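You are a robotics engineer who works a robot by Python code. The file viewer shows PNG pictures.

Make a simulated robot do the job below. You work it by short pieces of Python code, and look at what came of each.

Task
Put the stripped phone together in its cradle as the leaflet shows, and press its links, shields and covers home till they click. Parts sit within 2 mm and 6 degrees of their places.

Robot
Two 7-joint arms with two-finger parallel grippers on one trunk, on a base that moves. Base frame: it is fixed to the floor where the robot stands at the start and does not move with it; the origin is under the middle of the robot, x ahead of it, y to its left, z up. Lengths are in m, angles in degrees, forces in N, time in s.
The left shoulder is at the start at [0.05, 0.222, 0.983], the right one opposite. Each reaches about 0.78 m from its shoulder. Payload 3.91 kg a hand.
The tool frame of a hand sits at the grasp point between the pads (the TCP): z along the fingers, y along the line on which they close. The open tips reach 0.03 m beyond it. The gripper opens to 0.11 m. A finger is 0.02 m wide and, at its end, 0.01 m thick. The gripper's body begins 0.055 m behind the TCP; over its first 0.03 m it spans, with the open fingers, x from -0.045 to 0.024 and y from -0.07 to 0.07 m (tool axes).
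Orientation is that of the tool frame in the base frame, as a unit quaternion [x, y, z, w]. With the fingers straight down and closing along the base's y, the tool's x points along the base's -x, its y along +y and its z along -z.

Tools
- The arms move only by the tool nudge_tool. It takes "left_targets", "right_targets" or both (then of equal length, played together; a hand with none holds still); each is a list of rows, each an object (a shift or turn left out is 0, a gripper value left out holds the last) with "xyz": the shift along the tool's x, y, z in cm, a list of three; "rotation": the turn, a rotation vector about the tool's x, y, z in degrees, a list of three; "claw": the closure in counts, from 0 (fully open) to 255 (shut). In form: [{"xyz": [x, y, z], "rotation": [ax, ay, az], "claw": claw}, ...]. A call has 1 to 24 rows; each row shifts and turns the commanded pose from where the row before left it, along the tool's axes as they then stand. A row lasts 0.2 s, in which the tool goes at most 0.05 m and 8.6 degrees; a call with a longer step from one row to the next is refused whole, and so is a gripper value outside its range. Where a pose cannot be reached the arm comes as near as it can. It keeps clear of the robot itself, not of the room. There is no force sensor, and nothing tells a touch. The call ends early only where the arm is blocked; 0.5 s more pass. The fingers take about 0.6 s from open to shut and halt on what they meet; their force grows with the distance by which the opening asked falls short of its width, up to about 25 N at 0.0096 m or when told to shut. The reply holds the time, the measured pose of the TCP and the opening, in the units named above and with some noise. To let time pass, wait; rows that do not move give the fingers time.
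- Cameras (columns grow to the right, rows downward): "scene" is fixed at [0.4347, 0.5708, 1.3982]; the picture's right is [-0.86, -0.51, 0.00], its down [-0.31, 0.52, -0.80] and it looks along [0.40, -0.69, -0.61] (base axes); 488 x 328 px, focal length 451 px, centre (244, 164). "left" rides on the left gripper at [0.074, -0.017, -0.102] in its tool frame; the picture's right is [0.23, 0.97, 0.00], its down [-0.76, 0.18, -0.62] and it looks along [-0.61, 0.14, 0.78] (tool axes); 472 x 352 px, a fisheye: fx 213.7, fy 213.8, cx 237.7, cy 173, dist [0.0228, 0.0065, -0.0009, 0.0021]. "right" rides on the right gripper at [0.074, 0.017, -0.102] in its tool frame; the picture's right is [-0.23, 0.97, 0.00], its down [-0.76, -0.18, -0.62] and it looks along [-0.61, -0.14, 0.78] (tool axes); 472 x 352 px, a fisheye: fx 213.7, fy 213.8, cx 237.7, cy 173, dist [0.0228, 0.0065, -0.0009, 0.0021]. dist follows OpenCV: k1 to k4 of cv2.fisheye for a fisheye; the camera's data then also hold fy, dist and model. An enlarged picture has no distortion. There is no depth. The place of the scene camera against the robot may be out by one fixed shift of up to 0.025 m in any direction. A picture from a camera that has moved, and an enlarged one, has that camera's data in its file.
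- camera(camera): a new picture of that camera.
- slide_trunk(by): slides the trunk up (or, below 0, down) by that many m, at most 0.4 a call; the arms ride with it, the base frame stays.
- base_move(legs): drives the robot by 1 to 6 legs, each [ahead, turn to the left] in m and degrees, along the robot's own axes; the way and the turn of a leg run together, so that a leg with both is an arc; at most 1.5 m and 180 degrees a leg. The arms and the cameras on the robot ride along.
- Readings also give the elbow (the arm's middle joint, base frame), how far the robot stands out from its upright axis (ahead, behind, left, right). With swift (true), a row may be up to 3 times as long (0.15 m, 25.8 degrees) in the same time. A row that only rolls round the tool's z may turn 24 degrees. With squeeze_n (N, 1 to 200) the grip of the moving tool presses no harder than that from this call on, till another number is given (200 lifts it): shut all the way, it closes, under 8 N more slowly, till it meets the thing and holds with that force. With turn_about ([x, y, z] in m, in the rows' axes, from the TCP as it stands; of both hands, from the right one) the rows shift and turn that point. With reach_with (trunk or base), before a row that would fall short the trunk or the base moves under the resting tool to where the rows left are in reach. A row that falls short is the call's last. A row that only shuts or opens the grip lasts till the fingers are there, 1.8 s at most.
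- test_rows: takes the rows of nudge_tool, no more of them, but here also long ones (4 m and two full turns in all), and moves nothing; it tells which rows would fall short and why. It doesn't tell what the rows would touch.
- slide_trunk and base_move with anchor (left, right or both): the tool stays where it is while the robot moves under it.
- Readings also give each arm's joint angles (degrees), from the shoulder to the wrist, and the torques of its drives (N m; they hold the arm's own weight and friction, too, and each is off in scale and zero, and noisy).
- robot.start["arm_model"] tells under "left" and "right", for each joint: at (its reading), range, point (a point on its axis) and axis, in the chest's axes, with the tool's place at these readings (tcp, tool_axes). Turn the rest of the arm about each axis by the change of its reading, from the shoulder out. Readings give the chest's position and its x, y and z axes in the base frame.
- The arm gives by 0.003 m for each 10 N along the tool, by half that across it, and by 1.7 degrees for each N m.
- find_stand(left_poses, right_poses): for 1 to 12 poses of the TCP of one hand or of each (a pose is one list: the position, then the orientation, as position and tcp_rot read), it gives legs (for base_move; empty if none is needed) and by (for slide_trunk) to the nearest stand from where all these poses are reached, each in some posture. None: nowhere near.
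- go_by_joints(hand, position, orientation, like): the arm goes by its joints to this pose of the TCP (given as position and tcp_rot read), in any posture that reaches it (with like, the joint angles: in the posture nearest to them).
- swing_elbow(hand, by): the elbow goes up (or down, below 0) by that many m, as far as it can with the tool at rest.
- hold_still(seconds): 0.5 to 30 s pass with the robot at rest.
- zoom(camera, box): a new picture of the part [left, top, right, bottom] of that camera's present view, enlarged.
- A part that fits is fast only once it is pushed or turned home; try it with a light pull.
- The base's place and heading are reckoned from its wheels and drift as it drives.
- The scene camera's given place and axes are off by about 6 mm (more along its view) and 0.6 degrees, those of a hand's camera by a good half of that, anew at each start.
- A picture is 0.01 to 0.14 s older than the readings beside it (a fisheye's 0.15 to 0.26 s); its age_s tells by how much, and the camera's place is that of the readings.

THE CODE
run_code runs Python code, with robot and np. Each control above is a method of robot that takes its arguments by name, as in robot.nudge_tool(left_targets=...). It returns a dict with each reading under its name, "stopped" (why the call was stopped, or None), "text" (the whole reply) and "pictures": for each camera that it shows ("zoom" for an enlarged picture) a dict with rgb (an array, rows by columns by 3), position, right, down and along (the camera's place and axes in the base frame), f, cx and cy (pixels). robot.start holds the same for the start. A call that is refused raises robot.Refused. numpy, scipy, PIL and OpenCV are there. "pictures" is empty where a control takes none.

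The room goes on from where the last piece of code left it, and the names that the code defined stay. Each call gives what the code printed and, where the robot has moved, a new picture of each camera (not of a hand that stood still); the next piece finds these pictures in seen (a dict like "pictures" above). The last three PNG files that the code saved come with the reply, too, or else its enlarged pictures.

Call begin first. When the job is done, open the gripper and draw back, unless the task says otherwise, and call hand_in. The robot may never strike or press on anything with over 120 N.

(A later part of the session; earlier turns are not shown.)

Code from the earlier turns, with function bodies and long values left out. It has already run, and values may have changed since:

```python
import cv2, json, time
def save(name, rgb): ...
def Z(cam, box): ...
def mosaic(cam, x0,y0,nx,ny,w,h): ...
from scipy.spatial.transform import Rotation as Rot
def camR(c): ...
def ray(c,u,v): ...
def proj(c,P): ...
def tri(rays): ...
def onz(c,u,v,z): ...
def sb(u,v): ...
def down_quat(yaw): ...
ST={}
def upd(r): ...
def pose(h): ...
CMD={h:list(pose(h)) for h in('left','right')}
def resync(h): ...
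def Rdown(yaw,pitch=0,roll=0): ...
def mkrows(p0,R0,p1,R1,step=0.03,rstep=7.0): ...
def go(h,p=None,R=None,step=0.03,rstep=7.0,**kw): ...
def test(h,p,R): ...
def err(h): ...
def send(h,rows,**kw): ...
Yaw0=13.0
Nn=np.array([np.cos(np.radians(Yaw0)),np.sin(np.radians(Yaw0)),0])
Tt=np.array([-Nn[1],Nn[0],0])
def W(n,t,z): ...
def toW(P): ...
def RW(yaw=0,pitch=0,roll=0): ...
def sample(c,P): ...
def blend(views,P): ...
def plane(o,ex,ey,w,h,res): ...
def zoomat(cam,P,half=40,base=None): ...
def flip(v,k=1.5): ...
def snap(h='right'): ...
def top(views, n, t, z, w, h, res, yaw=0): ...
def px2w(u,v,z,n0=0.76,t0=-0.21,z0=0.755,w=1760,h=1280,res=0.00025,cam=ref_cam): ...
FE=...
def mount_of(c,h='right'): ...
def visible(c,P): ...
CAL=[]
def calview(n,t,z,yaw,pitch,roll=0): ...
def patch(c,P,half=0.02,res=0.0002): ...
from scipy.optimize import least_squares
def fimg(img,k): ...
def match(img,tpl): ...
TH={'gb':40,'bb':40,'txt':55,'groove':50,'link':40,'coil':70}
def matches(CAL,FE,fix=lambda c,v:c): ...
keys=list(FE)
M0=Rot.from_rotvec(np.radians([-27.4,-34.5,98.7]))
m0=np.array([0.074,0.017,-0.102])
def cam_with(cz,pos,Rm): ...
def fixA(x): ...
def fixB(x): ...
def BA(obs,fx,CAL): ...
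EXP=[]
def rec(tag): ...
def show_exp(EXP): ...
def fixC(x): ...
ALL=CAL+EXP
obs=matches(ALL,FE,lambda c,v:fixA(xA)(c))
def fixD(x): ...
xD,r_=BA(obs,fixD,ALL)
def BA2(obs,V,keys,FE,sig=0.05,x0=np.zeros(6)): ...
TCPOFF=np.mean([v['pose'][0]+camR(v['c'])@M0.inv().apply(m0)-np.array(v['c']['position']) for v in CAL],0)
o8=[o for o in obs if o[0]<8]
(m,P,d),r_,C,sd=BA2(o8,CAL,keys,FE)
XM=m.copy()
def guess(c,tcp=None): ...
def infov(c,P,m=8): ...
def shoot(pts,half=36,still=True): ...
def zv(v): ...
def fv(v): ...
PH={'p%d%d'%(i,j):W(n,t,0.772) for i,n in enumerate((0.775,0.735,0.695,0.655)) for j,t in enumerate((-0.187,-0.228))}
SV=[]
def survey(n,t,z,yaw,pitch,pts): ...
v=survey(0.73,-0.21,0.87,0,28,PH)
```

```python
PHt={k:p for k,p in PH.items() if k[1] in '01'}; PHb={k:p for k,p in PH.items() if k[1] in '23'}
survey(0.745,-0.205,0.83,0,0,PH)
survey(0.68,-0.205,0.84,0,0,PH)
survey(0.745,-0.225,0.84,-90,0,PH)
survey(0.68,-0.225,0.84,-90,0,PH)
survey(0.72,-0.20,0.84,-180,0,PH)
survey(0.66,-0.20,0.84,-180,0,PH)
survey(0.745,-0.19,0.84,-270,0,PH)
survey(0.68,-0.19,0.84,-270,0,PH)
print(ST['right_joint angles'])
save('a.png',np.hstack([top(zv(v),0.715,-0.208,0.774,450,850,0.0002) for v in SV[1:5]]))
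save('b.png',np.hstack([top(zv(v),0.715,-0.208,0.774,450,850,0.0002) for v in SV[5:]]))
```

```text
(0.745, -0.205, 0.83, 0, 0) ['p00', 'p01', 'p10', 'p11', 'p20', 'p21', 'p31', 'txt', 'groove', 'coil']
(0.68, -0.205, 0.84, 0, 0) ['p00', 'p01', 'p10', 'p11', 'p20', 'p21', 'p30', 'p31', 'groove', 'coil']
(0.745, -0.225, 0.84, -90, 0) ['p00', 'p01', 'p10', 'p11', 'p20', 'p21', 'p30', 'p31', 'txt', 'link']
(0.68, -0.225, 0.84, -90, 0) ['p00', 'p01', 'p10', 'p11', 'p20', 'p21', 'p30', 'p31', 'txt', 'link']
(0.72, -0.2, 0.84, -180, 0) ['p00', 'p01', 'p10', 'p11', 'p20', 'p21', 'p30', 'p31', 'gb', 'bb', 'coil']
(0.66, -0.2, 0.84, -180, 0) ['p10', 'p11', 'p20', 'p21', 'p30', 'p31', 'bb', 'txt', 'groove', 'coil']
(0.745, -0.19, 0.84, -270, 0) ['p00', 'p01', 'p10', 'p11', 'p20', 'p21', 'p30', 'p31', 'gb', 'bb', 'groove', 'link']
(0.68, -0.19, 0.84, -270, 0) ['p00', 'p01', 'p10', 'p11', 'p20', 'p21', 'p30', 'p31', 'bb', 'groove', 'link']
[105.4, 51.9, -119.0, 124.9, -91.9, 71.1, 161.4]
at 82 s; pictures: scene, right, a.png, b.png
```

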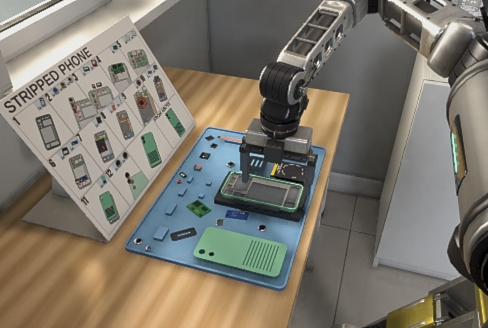

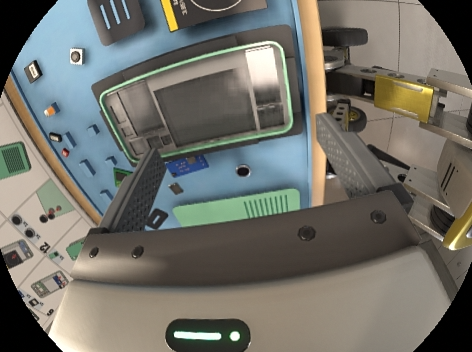

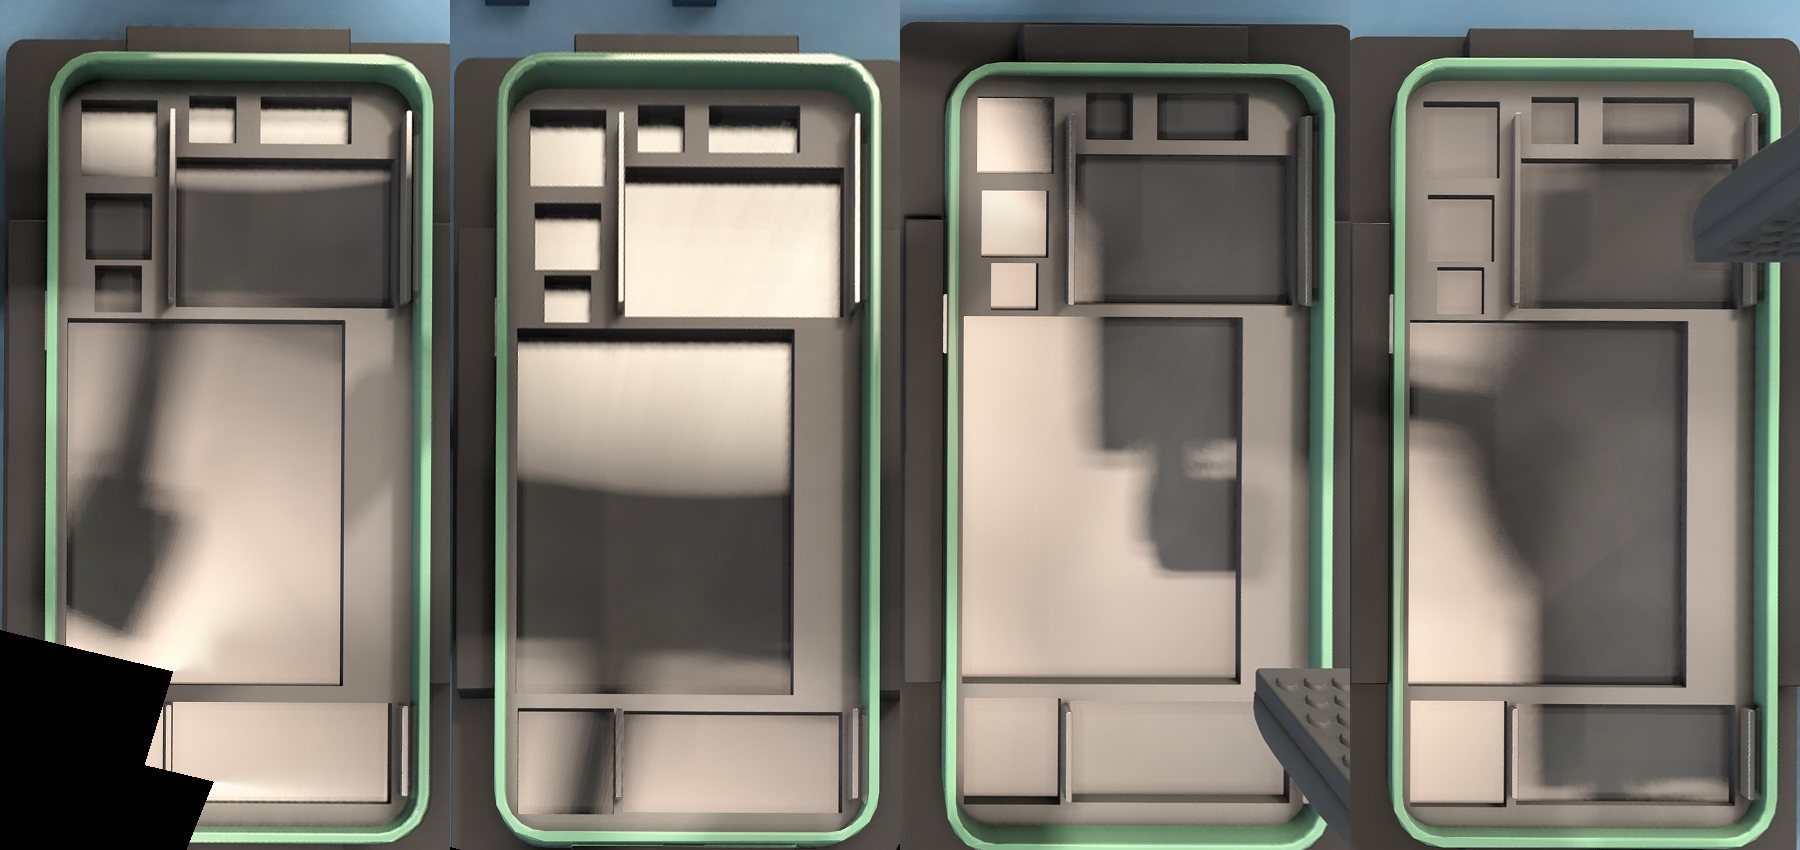

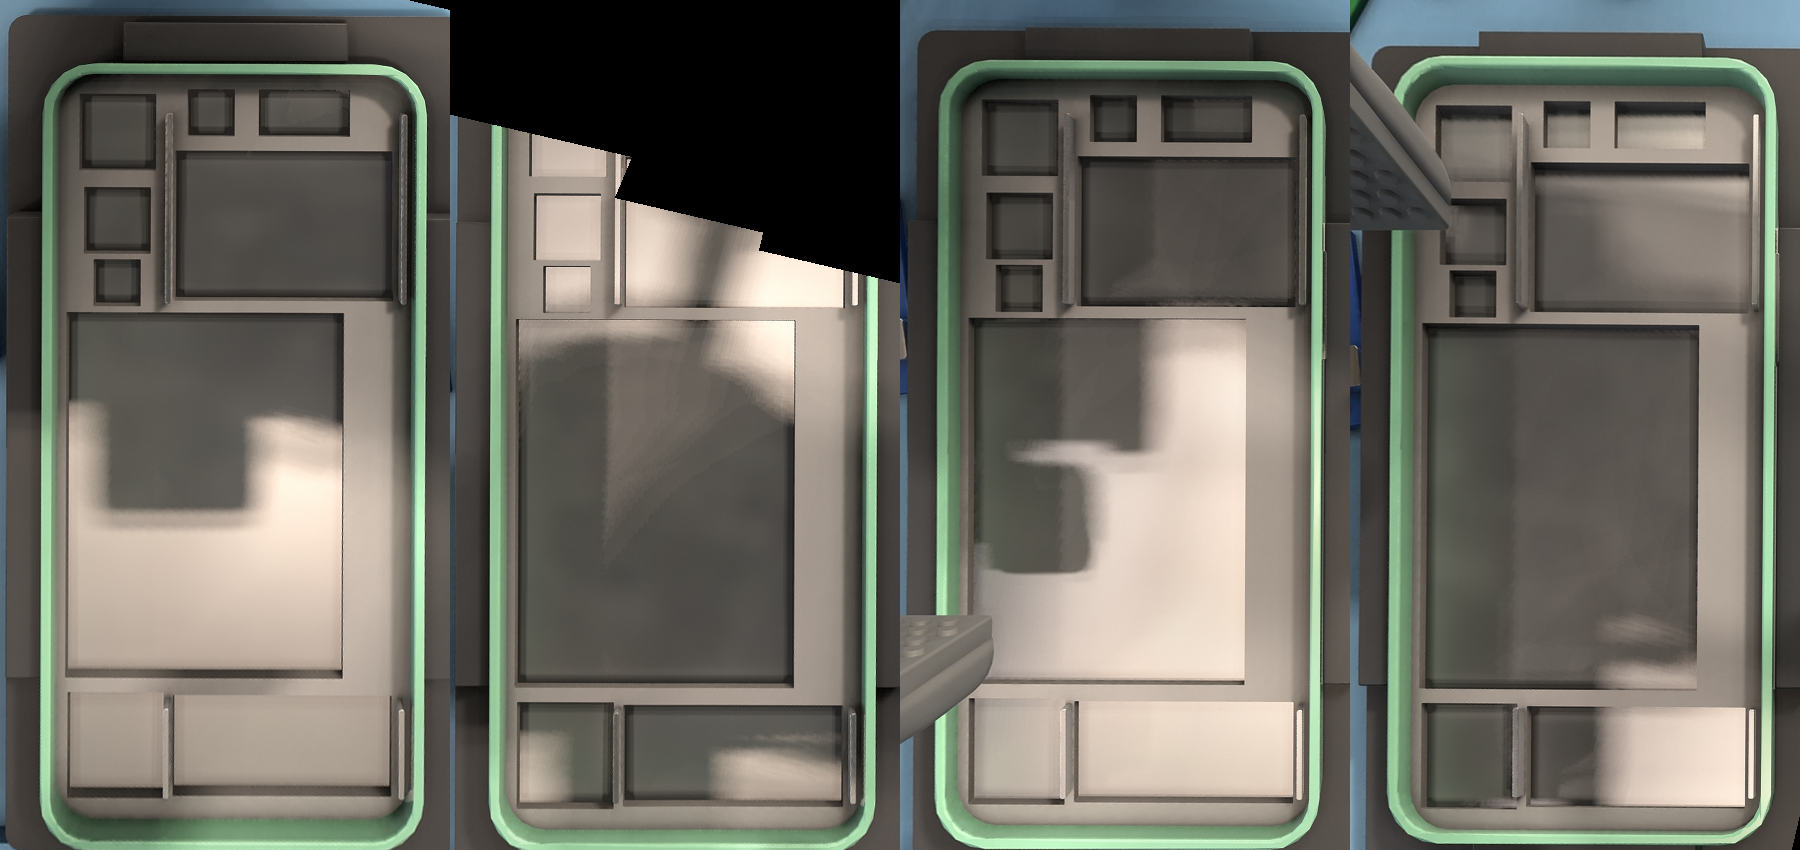

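```python
for v in CAL:
    v['o'],v['R']=guess(v['c'],v['pose'][0])
def vpatch(v,P,half=0.02,res=0.0002):
    n=int(round(2*half/res)); G=plane(P,-Tt,-Nn,n,n,res)
    zs=[z for z in zv(v) if np.all(np.abs(proj(z,P)[0]-236)<236+half*z['f']/0.12) and (P-z['position'])@z['along']>0.02]
    if not zs: return None
    return blend(zs,G)
LM={}
def addlm(k,v,P,h,kind):
    LM[k]=dict(P=np.array(P,float),h=h,kind=kind,ref=v,tpl=fimg(vpatch(v,P),kind)[100-h:100+h,100-h:100+h],d=v['R'].T@(P-v['o']))
def findlm(k,v,rng=None):
    L=LM[k]; im=vpatch(v,L['P'])
    if im is None: return None
    g=fimg(im,L['kind']); h=L['h']
    if rng: g=g[100-h-rng:100+h+rng,100-h-rng:100+h+rng]
    dx,dy,m=match(g,L['tpl'])
    Q=L['P']-Tt*dx*0.0002-Nn*dy*0.0002; d=v['R'].T@(Q-v['o'])
    return d/np.linalg.norm(d),m
for k in FE:
    v=[v for v in CAL if k in v['zs']][0]
    addlm(k,v,FE[k],TH[k],k)
V=CAL+SV
def gather(V,thr=0.88):
    ob=[]
    for i,v in enumerate(V):
        for k in LM:
            r=findlm(k,v,20)
            if r and r[1]>thr: ob.append((i,k,r[0],r[1]))
    return ob
def BA3(ob,V,sig=0.04):
    ks=list(LM); nk=len(ks); nv=len(V)
    Rg=np.array([camR(v['c']) for v in V]); og=np.array([v['c']['position'] for v in V])
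    tc=np.array([v['pose'][0]+R@M0.inv().apply(m0)-TCPOFF for v,R in zip(V,Rg)]); ob0=(og+tc)/2
    I=np.array([o[0] for o in ob]);K=np.array([ks.index(o[1]) for o in ob]);D=np.array([o[2] for o in ob])
    def cams(x):
        m=x[:6]; d=x[6+3*nk:].reshape(-1,6)
        return ob0+Rg@m[:3]+d[:,:3], Rot.from_rotvec(d[:,3:]).as_matrix()@Rg@Rot.from_rotvec(m[3:]).as_matrix(), d
    def res(x,full=True):
        o,R,d=cams(x); P=x[6:6+3*nk].reshape(-1,3)
        e=np.cross(P[K]-o[I],np.einsum('nij,nj->ni',R[I],D))*1000
        if not full: return e
        return np.r_[e.ravel()/sig,d[:,:3].ravel()/0.0005,np.degrees(d[:,3:]).ravel()/0.04,x[:3]/0.004]
    s=least_squares(res,np.r_[XM,np.concatenate([LM[k]['P'] for k in ks]),np.zeros(6*nv)],x_scale=0.001)
    o,R,d=cams(s.x)
    for v,oo,RR in zip(V,o,R): v['o'],v['R']=oo,RR
    for i,k in enumerate(ks): LM[k]['P']=s.x[6+3*i:9+3*i]
    sd=np.sqrt(np.diag(np.linalg.inv(s.jac.T@s.jac)))
    return s.x[:6],res(s.x,False),d,sd
def retpl():
    for k,L in LM.items():
        v=L['ref']; d=v['R']@L['d']; P=v['o']+d*(L['P'][2]-v['o'][2])/d[2]
        h=L['h']; L['tpl']=fimg(vpatch(v,P),L['kind'])[100-h:100+h,100-h:100+h]
for it in range(2):
    ob=gather(V); XM,e,d,sd=BA3(ob,V); retpl()
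    print(len(ob),XM[:3]*1000,np.degrees(XM[3:]),sd[:3]*1000,np.degrees(sd[3:6]),np.sqrt((e**2).sum(1).mean()),np.linalg.norm(e,axis=1).max())
print({k:np.round(toW(L['P'])*1000,2) for k,L in LM.items()}); print(np.round(d[:,:3]*1000,2).tolist()); print(np.degrees(d[:,3:]).std(0))
print([(o[0],o[1]) for o in ob])
```

```text
53 [ 1.3318 -1.6358  6.6478] [0.0823 0.1005 0.0407] [0.1914 0.6195 0.8669] [0.0214 0.0786 0.1041] 0.022285725291030633 0.039443585708853354
53 [ 1.3395 -1.6555  6.6316] [0.077  0.0992 0.0389] [0.1915 0.6195 0.8669] [0.0214 0.0786 0.1041] 0.02270021250914471 0.043550739269556576
{'gb': array([ 820.23, -126.83,  757.03]), 'bb': array([ 747.83, -144.12,  757.06]), 'txt': array([ 698.53, -299.75,  765.84]), 'groove': array([690.16, -80.9 , 762.45]), 'link': array([ 867.86, -255.8 ,  762.63]), 'coil': array([ 660.39, -383.78,  761.99])}
[[0.16, 0.55, 0.27], [0.68, 0.19, -0.4], [0.28, -0.14, -0.08], [-0.02, -0.17, -0.15], [-0.27, -0.0, 0.02], [-0.51, -0.12, -0.55], [0.39, -0.61, 0.37], [0.23, 0.5, -0.48], [-0.36, -0.43, -0.39], [-0.61, 0.31, 0.15], [0.02, 0.29, 0.31], [0.09, 0.19, -0.19], [-0.1, -0.38, 0.18], [-0.14, -0.07, 0.31], [0.1, 0.17, -0.5], [0.26, -0.49, 0.56], [-0.23, 0.21, 0.56]]
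[0.0232 0.0208 0.053 ]
[(0, 'bb'), (0, 'txt'), (0, 'groove'), (0, 'link'), (0, 'coil'), (1, 'gb'), (1, 'bb'), (1, 'txt'), (1, 'link'), (2, 'bb'), (2, 'txt'), (2, 'link'), (2, 'coil'), (3, 'gb'), (3, 'bb'), (3, 'groove'), (4, 'gb'), (4, 'bb'), (4, 'link'), (5, 'bb'), (5, 'txt'), (6, 'bb'), (6, 'txt'), (6, 'groove'), (6, 'link'), (7, 'gb'), (7, 'bb'), (7, 'coil'), (8, 'groove'), (8, 'coil'), (9, 'txt'), (9, 'groove'), (9, 'coil'), (10, 'groove'), (10, 'coil'), (11, 'txt'), (11, 'link'), (12, 'txt'), (12, 'link'), (13, 'gb'), (13, 'bb'), (13, 'coil'), (14, 'bb'), (14, 'txt'), (14, 'groove'), (14, 'coil'), (15, 'gb'), (15, 'bb'), (15, 'groove'), (15, 'link'), (16, 'bb'), (16, 'groove'), (16, 'link')]
at 82 s; pictures: none, as the robot has not moved
```

```python
PHO=W(0.7152,-0.2096,0); PHYAW=-0.33
def phaxes():
    a=np.radians(PHYAW); up=Nn*np.cos(a)+Tt*np.sin(a); rt=Nn*np.sin(a)-Tt*np.cos(a); return rt,up
def Q(x,y,z):   # phone frame mm -> base m ; z in mm absolute
    rt,up=phaxes(); return PHO+rt*x/1000+up*y/1000+np.array([0,0,z/1000])
def toQ(P):
    rt,up=phaxes(); d=np.array(P)-PHO; return np.stack([d@rt,d@up,d[...,2]],-1)*1000
def qtop(views,x,y,z,w,h,res=0.1,yaw=0,grid=5):
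    rt,up=phaxes(); a=np.radians(yaw); ex=rt*np.cos(a)+up*np.sin(a); ey=-rt*np.sin(a)+up*np.cos(a)
    img=blend(views,plane(Q(x,y,z),ex,-ey,int(w/res),int(h/res),res/1000)).copy()
    if grid:
        x0,y0=(x,y) if yaw==0 else (0,0)
        for g in np.arange(np.ceil((x0-w/2)/grid)*grid,x0+w/2,grid):
            u=int(round((g-x0+w/2)/res-0.5)); cv2.line(img,(u,0),(u,8),(255,0,0),1); cv2.line(img,(u,img.shape[0]-8),(u,img.shape[0]),(255,0,0),1); cv2.putText(img,'%g'%g,(u-10,22),0,0.4,(255,0,0),1)
        for g in np.arange(np.ceil((y0-h/2)/grid)*grid,y0+h/2,grid):
            u=int(round((y0+h/2-g)/res-0.5)); cv2.line(img,(0,u),(8,u),(255,0,0),1); cv2.line(img,(img.shape[1]-8,u),(img.shape[1],u),(255,0,0),1); cv2.putText(img,'%g'%g,(10,u+4),0,0.4,(255,0,0),1)
    return img
save('a.png',np.hstack([qtop(zv(SV[i]),0,50,771,84,64) for i in (0,1)]))
save('b.png',np.hstack([qtop(zv(SV[i]),0,-50,771,84,64) for i in (0,5)]))
save('c.png',np.hstack([qtop(zv(SV[i]),0,50,771,84,64) for i in (3,7)]))
print([np.round(toQ(v['o']),1).tolist() for v in SV])
```

```text
[[-17.5, -3.7, 986.8], [-21.6, -41.4, 925.5], [-21.1, -106.9, 934.5], [-55.1, 45.5, 935.7], [-56.6, -17.5, 934.8], [6.5, 74.5, 935.8], [9.4, 14.1, 935.6], [50.7, 11.0, 936.5], [51.0, -55.6, 934.6]]
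at 82 s; pictures: a.png, b.png, c.png
```

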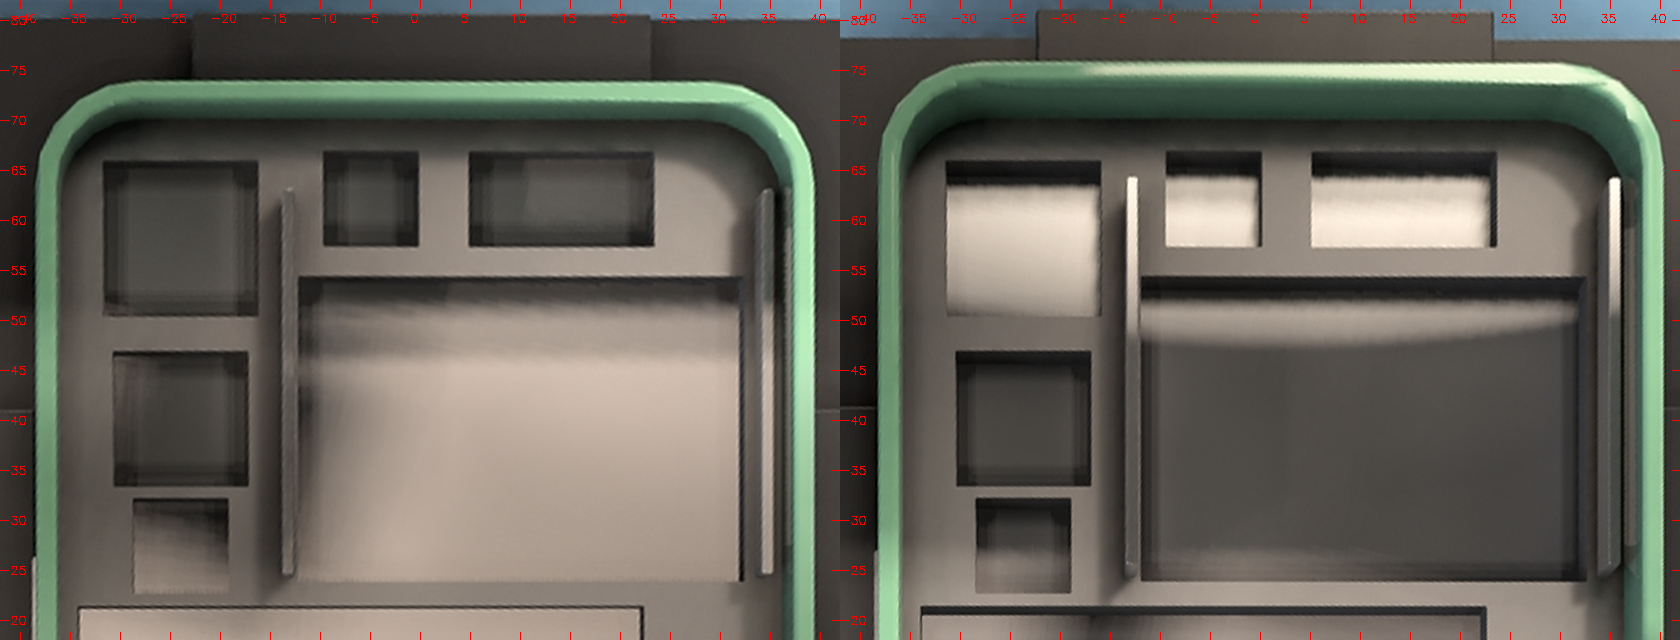

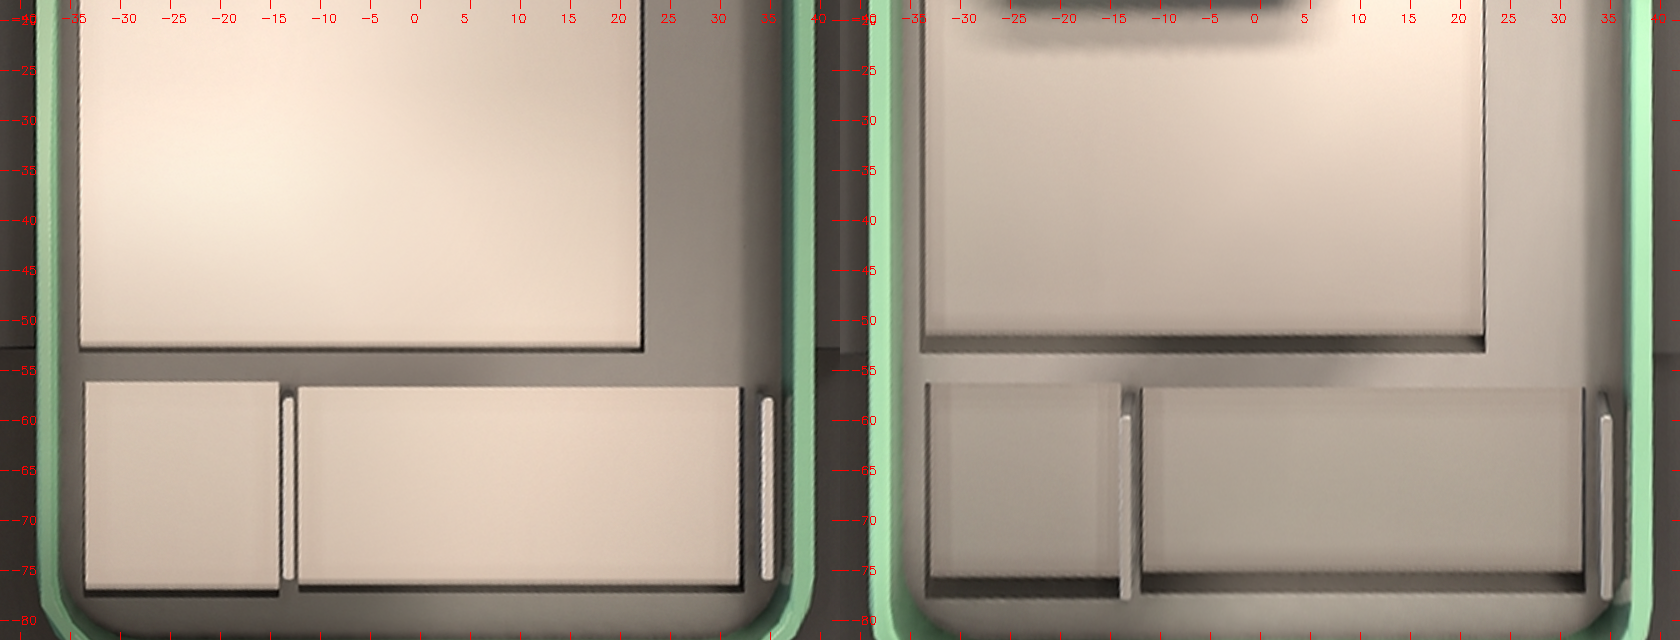

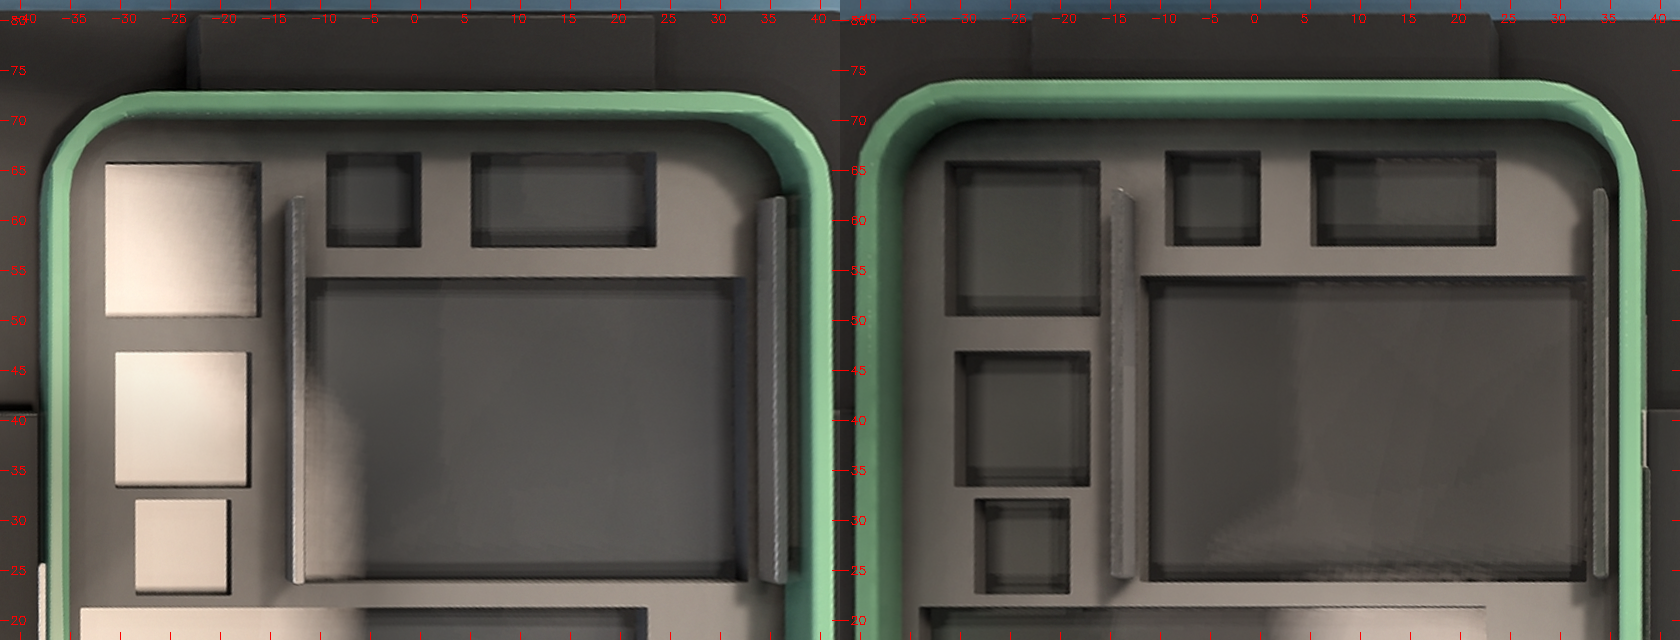

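```python
def chan(img,kind):
    f=img.astype(np.float32)
    if kind=='green': return (f[...,1]-(f[...,0]+f[...,2])/2)
    if kind=='lum': return f.mean(2)
    if kind=='log': return 60*np.log(f.mean(2)+15)
    if kind=='blue': return 100*(f[...,2]-f[...,0])/(f[...,2]+f[...,0]+30)
    if kind=='rb': return f[...,0]-f[...,2]
def edge_pts(zs,A,B,nrm,rng,kind,sign=0,seg=0.003,thr=3.0,res=0.00005):
    """edge points near the segment A-B; nrm = search direction; sign=+1: value rises along nrm"""
    A,B,nrm=map(np.array,(A,B,nrm)); L=np.linalg.norm(B-A); e=(B-A)/L; ns=max(1,int(L/seg)); out=[]
    s=(np.arange(int(round(2*rng/res))+17)-(int(round(2*rng/res))+16)/2)*res
    for j in range(ns):
        C=A+e*L*(j+.5)/ns; best=None
        for z in zs:
            if (C-z['position'])@z['along']<0.02: continue
            uv=proj(z,C)[0]; H,Wd=z['rgb'].shape[:2]; mg=min(uv[0],uv[1],Wd-uv[0],H-uv[1])
            if mg>25 and (best is None or mg>best[0]): best=(mg,z)
        if best is None: continue
        a=np.linspace(-.5,.5,15)*L/ns
        img,_=sample(best[1],C+a[:,None,None]*e+s[None,:,None]*nrm)
        pr=chan(img,kind).mean(0); g=np.gradient(cv2.GaussianBlur(pr[None],(0,0),1.5)[0])*2
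        g2=(g*sign if sign else np.abs(g))[8:-8]; i=int(np.argmax(g2))
        if g2[i]<thr or i==0 or i==len(g2)-1: continue
        di=(g2[i-1]-g2[i+1])/(2*(g2[i-1]-2*g2[i]+g2[i+1]))
        out.append((C+nrm*(s[8+i]+di*res),s[8+i]+di*res,g2[i]))
    return out
# rim: name -> (axis, outward sign, range along)
RIMP=dict(xl=-37.7,xr=38.3,yt=72.2,yb=-84.0,w=2.0,z=775.8)
def rim_edges(o,RP=None):
    RP=RP or RIMP; q=toQ(o); E=[]
    for nm,ax,sg,val in (('l',0,-1,RP['xl']),('r',0,1,RP['xr']),('t',1,1,RP['yt']),('b',1,-1,RP['yb'])):
        side=(q[ax]-val)*sg      # >0: camera is outside
        if side<-6: E.append((nm,'out',ax,sg,val))
        elif side>4: E.append((nm,'in',ax,sg,val-sg*RP['w']))
    return E
def rim_obs(v,rng=0.0015,RP=None):
    RP=RP or RIMP; zs=zv(v); rt,up=phaxes(); ob=[]
    for nm,kind,ax,sg,val in rim_edges(v['o'],RP):
        A,B=(Q(val,-72,RP['z']),Q(val,60,RP['z'])) if ax==0 else (Q(-26,val,RP['z']),Q(26,val,RP['z']))
        for Pq,s,g in edge_pts(zs,A,B,(rt if ax==0 else up)*sg,rng,'green',-1 if kind=='out' else 1,thr=4):
            d=v['R'].T@(Pq-v['o']); ob.append((nm,kind,ax,sg,d/np.linalg.norm(d),s,g,toQ(Pq)))
    return ob
RO=[rim_obs(v) for v in SV]
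for i,ob in enumerate(RO):
    for nm in 'lrtb':
        a=[o for o in ob if o[0]==nm]
        if len(a)>3:
            ax=a[0][2]; X=np.array([o[7] for o in a]); pf=np.polyfit(X[:,1-ax],X[:,ax],1)
            print(i,nm,a[0][1],len(a),'pos %.2f slope %.3f deg sd %.3f g %.1f'%(pf[1],np.degrees(pf[0]),np.std(X[:,ax]-np.polyval(pf,X[:,1-ax])),np.median([o[6] for o in a])))
```

```text
0 l out 44 pos -37.93 slope -0.037 deg sd 0.029 g 6.7
0 r out 44 pos 38.18 slope 0.009 deg sd 0.020 g 8.1
0 t out 17 pos 72.16 slope -0.169 deg sd 0.033 g 8.1
0 b out 17 pos -83.96 slope 0.019 deg sd 0.009 g 6.5
1 l out 34 pos -37.69 slope 0.021 deg sd 0.011 g 10.1
1 r out 43 pos 38.45 slope -0.010 deg sd 0.005 g 10.6
1 t out 15 pos 72.18 slope -0.121 deg sd 0.036 g 5.2
1 b out 8 pos -84.06 slope 0.169 deg sd 0.013 g 5.9
2 l out 44 pos -37.60 slope 0.028 deg sd 0.037 g 8.5
2 r out 44 pos 38.54 slope -0.015 deg sd 0.010 g 8.8
2 b in 17 pos -81.91 slope -0.052 deg sd 0.009 g 12.1
3 l in 44 pos -35.60 slope -0.054 deg sd 0.016 g 11.0
3 r out 36 pos 38.54 slope -0.048 deg sd 0.056 g 8.7
3 t out 17 pos 72.07 slope -0.063 deg sd 0.015 g 9.3
3 b out 17 pos -84.26 slope 0.227 deg sd 0.014 g 7.2
4 l in 44 pos -35.80 slope 0.007 deg sd 0.008 g 11.1
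4 r out 36 pos 38.34 slope 0.054 deg sd 0.048 g 9.3
4 t out 17 pos 72.16 slope -0.008 deg sd 0.017 g 9.5
4 b out 16 pos -84.05 slope 0.014 deg sd 0.010 g 8.5
5 l out 44 pos -37.78 slope -0.034 deg sd 0.012 g 8.8
5 r out 44 pos 38.28 slope -0.011 deg sd 0.020 g 11.0
5 b out 17 pos -84.02 slope 0.265 deg sd 0.023 g 6.0
6 l out 43 pos -37.77 slope 0.023 deg sd 0.020 g 9.0
6 r out 33 pos 38.39 slope 0.037 deg sd 0.022 g 11.3
6 b out 17 pos -84.13 slope 0.319 deg sd 0.028 g 7.7
7 l out 37 pos -37.78 slope 0.015 deg sd 0.048 g 7.3
7 r in 44 pos 36.37 slope -0.004 deg sd 0.007 g 10.0
7 t out 17 pos 72.20 slope -0.010 deg sd 0.007 g 8.5
7 b out 17 pos -84.23 slope 0.198 deg sd 0.013 g 8.2
8 l out 36 pos -37.90 slope 0.101 deg sd 0.023 g 7.8
8 r in 44 pos 36.16 slope 0.079 deg sd 0.008 g 10.2
8 t out 17 pos 72.13 slope -0.053 deg sd 0.007 g 7.6
8 b out 17 pos -84.10 slope 0.016 deg sd 0.017 g 9.0
at 82 s; pictures: none, as the robot has not moved
```

```python
POCK=dict(cam1=[-31.5,-16.0,50.4,65.9],cam2=[-30.5,-17.0,33.4,46.9],blue=[-28.5,-19,22.7,32.2],red=[-9.5,0,57.4,66.9],ear=[5,23.5,57.4,66.9],
          main=[-12,32.5,23.9,54.4],bat=[-34,22.5,-53.2,21.3],spk=[-33.5,-14,-77.7,-56.2],sub=[-12,32.5,-77.2,-56.7])
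ZPL=771.0
def pock_obs(v,names,rng=0.0005):
    zs=zv(v); rt,up=phaxes(); ob=[]; q=toQ(v['o'])
    for nm in names:
        b=POCK[nm]
        for j in range(4):
            if (nm,j) in (('main',0),('sub',0),('spk',1),('bat',0),('spk',0)): continue
            ax=j//2; sg=1 if j%2 else -1; val=b[j]
            side=(q[ax]-val)*sg
            if -25<side<0: continue   # far wall too foreshortened
            A,B=(Q(val,b[2]+1,ZPL),Q(val,b[3]-1,ZPL)) if ax==0 else (Q(b[0]+1,val,ZPL),Q(b[1]-1,val,ZPL))
            for Pq,s,g in edge_pts(zs,A,B,(rt if ax==0 else up)*sg,rng,'log',0,thr=3):
                d=v['R'].T@(Pq-v['o']); ob.append((nm,j,ax,sg,d/np.linalg.norm(d),s,g))
    return ob
def globalBA(V):
    global PHO,PHYAW,ZPL
    ob=gather(V); ks=list(LM); nk=len(ks); nv=len(V); pk=list(POCK)
    Rg=np.array([camR(v['c']) for v in V]); og=np.array([v['c']['position'] for v in V])
    tc=np.array([v['pose'][0]+R@M0.inv().apply(m0)-TCPOFF for v,R in zip(V,Rg)]); ob0=(og+tc)/2
    I=np.array([o[0] for o in ob]);K=np.array([ks.index(o[1]) for o in ob]);D=np.array([o[2] for o in ob])
    # edge obs: view, axis, param index, w-coefficient, z index, ray
    E=[]
    for i,v in enumerate(V):
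        if not any(v is s for s in SV): continue
        for nm,kind,ax,sg,d,s,g,_ in rim_obs(v,0.0007): E.append((i,ax,'lrtb'.index(nm),-sg if kind=='in' else 0,0,d))
        for nm,j,ax,sg,d,s,g in pock_obs(v,pk): E.append((i,ax,5+4*pk.index(nm)+j,0,1,d))
    EI,EA,EP,EW,EZ=[np.array([e[j] for e in E]) for j in range(5)]; ED=np.array([e[5] for e in E])
    g0=np.r_[[RIMP[k] for k in('xl','xr','yt','yb','w')],np.concatenate([POCK[k] for k in pk]),RIMP['z'],ZPL,0,0,0]/1000
    ng=len(g0); rt,up=phaxes(); Bm=np.array([rt,up,[0,0,1]])
    def cams(x):
        m=x[:6]; d=x[6+3*nk+ng:].reshape(-1,6)
        return ob0+Rg@m[:3]+d[:,:3], Rot.from_rotvec(d[:,3:]).as_matrix()@Rg@Rot.from_rotvec(m[3:]).as_matrix(), d
    c0=Q(0,0,773)
    def res(x,full=True):
        o,R,d=cams(x); P=x[6:6+3*nk].reshape(-1,3); g=x[6+3*nk:6+3*nk+ng]
        e=np.cross(P[K]-o[I],np.einsum('nij,nj->ni',R[I],D))*1000
        Rp=Rot.from_rotvec(g[-3:]).as_matrix()
        oo=((o[EI]-c0)@Bm.T)@Rp+[0,0,0.773]; dd=(np.einsum('nij,nj->ni',R[EI],ED)@Bm.T)@Rp
        z=g[ng-5+EZ]; X=oo+dd*((z-oo[:,2])/dd[:,2])[:,None]
        ee=(X[np.arange(len(X)),EA]-g[EP]-EW*g[4])*1000
        if not full: return e,ee
        r=ee/0.1; r=np.sign(r)*np.sqrt(2*(np.sqrt(1+(r*2)**2)-1))/2
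        return np.r_[e.ravel()/0.04,r*0.5,d[:,:3].ravel()/0.0005,np.degrees(d[:,3:]).ravel()/0.04,x[:3]/0.004,(g-g0)[:-3]/0.003]
    s=least_squares(res,np.r_[XM,np.concatenate([LM[k]['P'] for k in ks]),g0,np.zeros(6*nv)],x_scale=0.001,max_nfev=30)
    return s.x,res(s.x,False),cams(s.x),(ks,pk,nk,ng,EP)
t0=time.time()
x,(e,ee),(o_,R_,d_),(ks,pk,nk,ng,EP)=globalBA(V)
g=x[6+3*nk:6+3*nk+ng]*1000
print(time.time()-t0,x[:3]*1000,np.degrees(x[3:6]),np.sqrt((e**2).sum(1).mean()),len(ee),np.median(np.abs(ee)),np.percentile(np.abs(ee),90))
print('rim',g[:5],'z',g[-5:-3],'rot',np.degrees(g[-3:]/1000))
for i,k in enumerate(pk):
    b=g[5+4*i:9+4*i]; print(k,np.round(b,2),'size',np.round([b[1]-b[0],b[3]-b[2]],2),'centre',np.round([(b[0]+b[1]-g[0]-g[1])/2,(b[2]+b[3]-g[2]-g[3])/2],2))
print(d_[:,:3].std(0)*1000,np.degrees(d_[:,3:]).std(0))
```

```text
6.5339343547821045 [ 1.1747 -1.7195  6.7279] [ 0.0676  0.2003 -0.1039] 0.02902168284358859 2240 0.02476783160209467 0.09215588010150316
rim [-37.6771  38.3037  72.047  -83.8575   2.0365] z [776.0475 771.2014] rot [-0.0343  0.0399  0.172 ]
cam1 [-31.46 -15.93  50.29  65.8 ] size [15.53 15.51] centre [-24.01  63.95]
cam2 [-30.44 -16.96  33.3   46.77] size [13.49 13.47] centre [-24.01  45.94]
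blue [-28.41 -18.96  22.58  32.08] size [9.44 9.5 ] centre [-24.    33.24]
red [-9.45  0.05 57.25 66.81] size [9.51 9.56] centre [-5.01 67.94]
ear [ 5.05 23.55 57.26 66.79] size [18.5   9.53] centre [13.99 67.93]
main [-12.    32.21  23.78  54.27] size [44.21 30.49] centre [ 9.79 44.93]
bat [-34.    22.53 -53.17  21.29] size [56.53 74.46] centre [ -6.05 -10.03]
spk [-33.5  -14.   -77.67 -56.13] size [19.5  21.54] centre [-24.06 -61.  ]
sub [-12.    32.52 -77.17 -56.64] size [44.52 20.54] centre [  9.95 -61.  ]
[0.3117 0.4275 0.356 ] [0.0299 0.0248 0.0568]
at 82 s; pictures: none, as the robot has not moved
```

```python
XM=x[:6].copy()
for v,oo,RR in zip(V,o_,R_): v['o'],v['R']=oo,RR
for i,k in enumerate(ks): LM[k]['P']=x[6+3*i:9+3*i].copy()
retpl()
PHYAW+=0.172
PHO=Q((g[0]+g[1])/2,(g[2]+g[3])/2,0)
RIMP=dict(xl=-38.0,xr=38.0,yt=77.96,yb=-77.96,w=2.03,z=776.05); ZPL=771.2
PC=dict(cam1=(-24,64,15.5,15.5),cam2=(-24,46,13.5,13.5),blue=(-24,33.25,9.5,9.5),red=(-5,68,9.5,9.5),ear=(14,68,18.5,9.5),main=(10,45,44.5,30.5),bat=(-6,-10,56.5,74.5),spk=(-24,-61,19.5,21.5),sub=(10,-61,44.5,20.5))
POCK={k:[x_-w/2,x_+w/2,y_-h/2,y_+h/2] for k,(x_,y_,w,h) in PC.items()}
def rim_obs(v,rng=0.0015,RP=None):
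    RP=RP or RIMP; zs=zv(v); rt,up=phaxes(); ob=[]
    for nm,kind,ax,sg,val in rim_edges(v['o'],RP):
        A,B=(Q(val,-66,RP['z']),Q(val,66,RP['z'])) if ax==0 else (Q(-26,val,RP['z']),Q(26,val,RP['z']))
        for Pq,s,g in edge_pts(zs,A,B,(rt if ax==0 else up)*sg,rng,'green',-1 if kind=='out' else 1,thr=4):
            d=v['R'].T@(Pq-v['o']); ob.append((nm,kind,ax,sg,d/np.linalg.norm(d),s,g,toQ(Pq),val))
    return ob
for v in SV[:3]:
    ob=rim_obs(v,0.0007); print({nm:round(np.median([o[5] for o in ob if o[0]==nm]or[np.nan])*1000,2) for nm in 'lrtb'})
def RQ(yaw=0,pitch=0,roll=0): return Rdown(Yaw0+PHYAW+yaw,pitch,roll)
go('right',Q(-60,0,860),RQ(-180)); go('right',Q(-110,20,850),RQ(-90)); go('right',Q(-110,70,850),RQ(0))
def claw(c,n=1,**kw): return send('right',[{'claw':int(c)}]*n,**kw)
FV=[]
for cl in (0,110,200,235,255):
    claw(cl); upd(robot.hold_still(seconds=0.5)); w=ST['right_width']
    c=snap(); o,R=guess(c); cg=cam_with(c,o,R); p,Rt=CMD['right']
    zs={s:zoomat('right',p+Rt.apply([0,s*w/2,0.024]),30,cg) for s in((-1,1) if w>0.03 else (0,))}
    FV.append(dict(w=w,zs=zs,cl=cl)); print(cl,w)
ims=[z['rgb'] for f in FV for z in f['zs'].values()]
ims+= [zoomat('scene',p+Rt.apply([0,0,0.02]),40)['rgb']]
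ims[-1]=cv2.copyMakeBorder(ims[-1][:,8:480],72,72,0,0,0)
save('a.png',np.vstack([np.hstack(ims[:4]),np.hstack(ims[4:8])]))
```

```text
{'l': np.float64(-0.0), 'r': np.float64(0.02), 't': np.float64(-0.04), 'b': np.float64(-0.01)}
{'l': np.float64(-0.02), 'r': np.float64(0.01), 't': np.float64(-0.06), 'b': np.float64(-0.0)}
{'l': np.float64(-0.01), 'r': np.float64(0.01), 't': np.float64(-0.0), 'b': np.float64(-0.01)}
0 0.1099
110 0.062
200 0.0238
235 0.0081
255 0.0
at 96 s; pictures: scene, right, a.png
```

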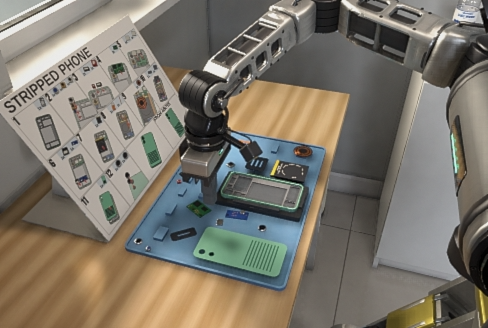

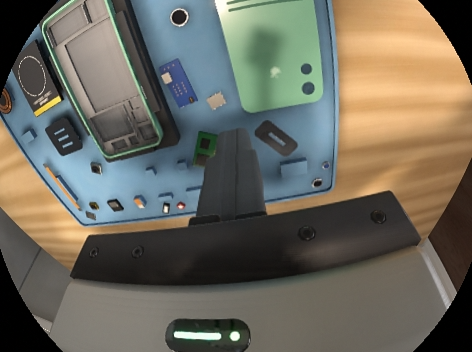

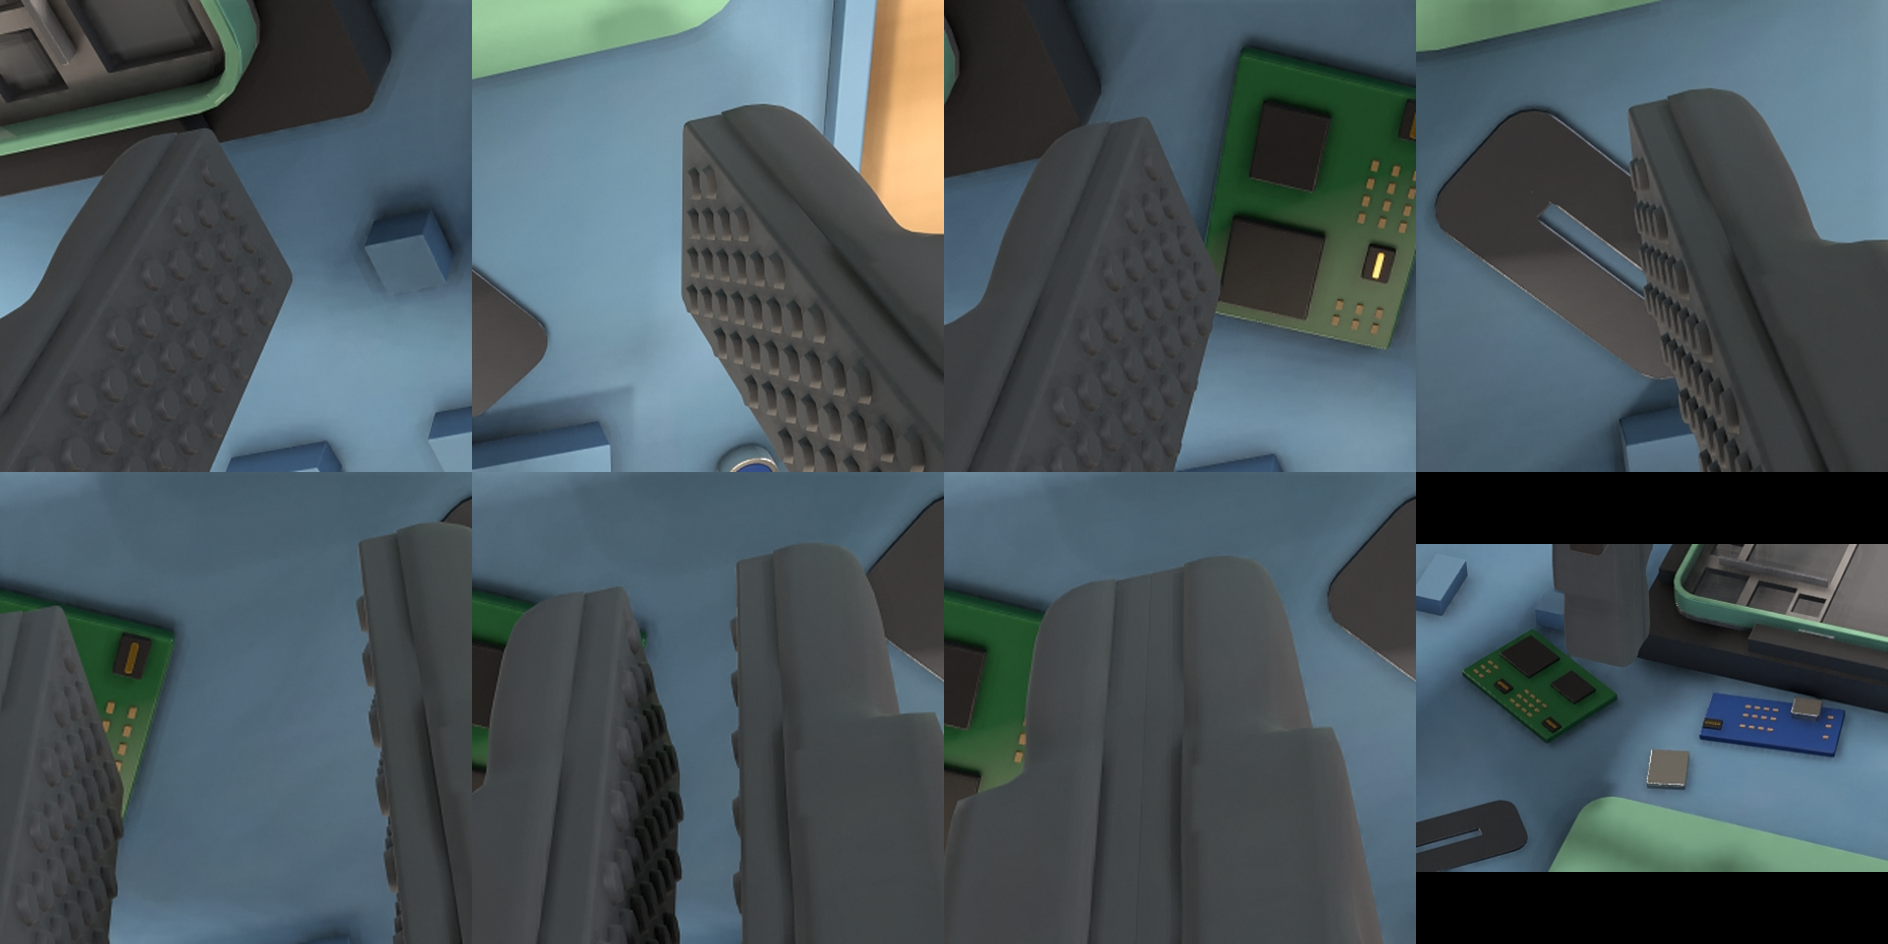

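```python
M0=Rot.concatenate([v['pose'][1].inv()*Rot.from_matrix(camR(v['c'])) for v in V+EXP]).mean(); print(np.degrees(M0.as_rotvec()))
def mount():
    return m0+M0.apply(XM[:3]), M0.as_matrix()@Rot.from_rotvec(XM[3:]).as_matrix()
mo,mR=mount(); print(mo*1000)
def tv(z): return cam_with(z,MO,MR)
MO,MR=mo,mR
def tray(z,u,v,dy):
    o,d=ray(tv(z),u,v); return o-np.array([0,dy,0]),d
f0,f1,f2,f3=FV[:4]
print('near',tri([tray(f0['zs'][-1],208,127,-f0['w']/2),tray(f1['zs'][-1],203,116,-f1['w']/2),tray(f0['zs'][1],212,122,f0['w']/2),tray(f1['zs'][1],212,107,f1['w']/2),tray(f2['zs'][0],59,132,-f2['w']/2),tray(f2['zs'][0],358,69,f2['w']/2),tray(f3['zs'][0],152,114,-f3['w']/2),tray(f3['zs'][0],264,90,f3['w']/2)]))
print('far',tri([tray(f0['zs'][-1],294,277,-f0['w']/2),tray(f1['zs'][-1],276,272,-f1['w']/2),tray(f0['zs'][1],210,300,f0['w']/2)]))
```

```text
[-27.4187 -34.5307  98.7684]
[ 70.9586  17.4979 -95.6673]
near (array([0.0111, 0.0002, 0.0266]), [np.float64(0.0003307242994092857), np.float64(0.00016909869626361053), np.float64(0.0003830312475100434), np.float64(0.00020313000294675546), np.float64(0.0007616833558013453), np.float64(0.0006912100050381174), np.float64(0.0006536481357668355), np.float64(0.0007168112561024201)])
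far (array([-0.0081,  0.0001,  0.0277]), [np.float64(0.0005485402834856446), np.float64(0.0008566559534987396), np.float64(0.00031294894969604073)])
at 96 s; pictures: none, as the robot has not moved
```

```python
cl=[(f0['zs'][-1],208,127,-1,f0['w'],0),(f1['zs'][-1],203,116,-1,f1['w'],0),(f0['zs'][1],212,122,1,f0['w'],0),(f1['zs'][1],212,107,1,f1['w'],0),(f2['zs'][0],59,132,-1,f2['w'],0),(f2['zs'][0],358,69,1,f2['w'],0),(f3['zs'][0],152,114,-1,f3['w'],0),(f3['zs'][0],264,90,1,f3['w'],0),
 (f0['zs'][-1],294,277,-1,f0['w'],1),(f1['zs'][-1],276,272,-1,f1['w'],1),(f0['zs'][1],210,300,1,f0['w'],1)]
def fres(x):
    out=[]
    for z,u,v,s,w,far in cl:
        P=Rot.from_rotvec([x[5],0,x[6]]).apply([(-1 if far else 1)*x[4],s*(w/2+x[3]),0])+x[:3]
        out+=list(proj(tv(z),P)[0]-[u,v])
    return np.array(out)
s=least_squares(fres,[0,0,0.028,0,0.01,0,0],x_scale=0.001); print(s.x[:5]*1000,np.degrees(s.x[5:]),np.round(s.fun,1)); print(np.sqrt(np.diag(np.linalg.inv(s.jac.T@s.jac)))*1000)
def fface(z,s_,w,dl=0.0006):
    return sample(tv(z),plane([0,s_*(w/2+dl),0.018],[1,0,0],[0,0,1],600,600,0.00005))[0]
save('a.png',np.hstack([fface(f0['zs'][-1],-1,f0['w']),fface(f1['zs'][-1],-1,f1['w']),fface(f0['zs'][1],1,f0['w'])]))
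```

```text
[ 0.1569 -0.1795 29.596   0.9023  9.4812] [-0.2728 -0.2101] [ 2.  -1.2 -0.1 -1.2  0.1  1.2  0.2  1.2  2.2  0.1 -1.3  0.5 -1.9 -0.8  0.4 -1.  -1.9 -4.6 -0.2  8.9  0.4 -3.7]
[0.1028 0.0384 0.177  0.0494 0.0398 2.3014 1.2918]
at 96 s; pictures: a.png
```

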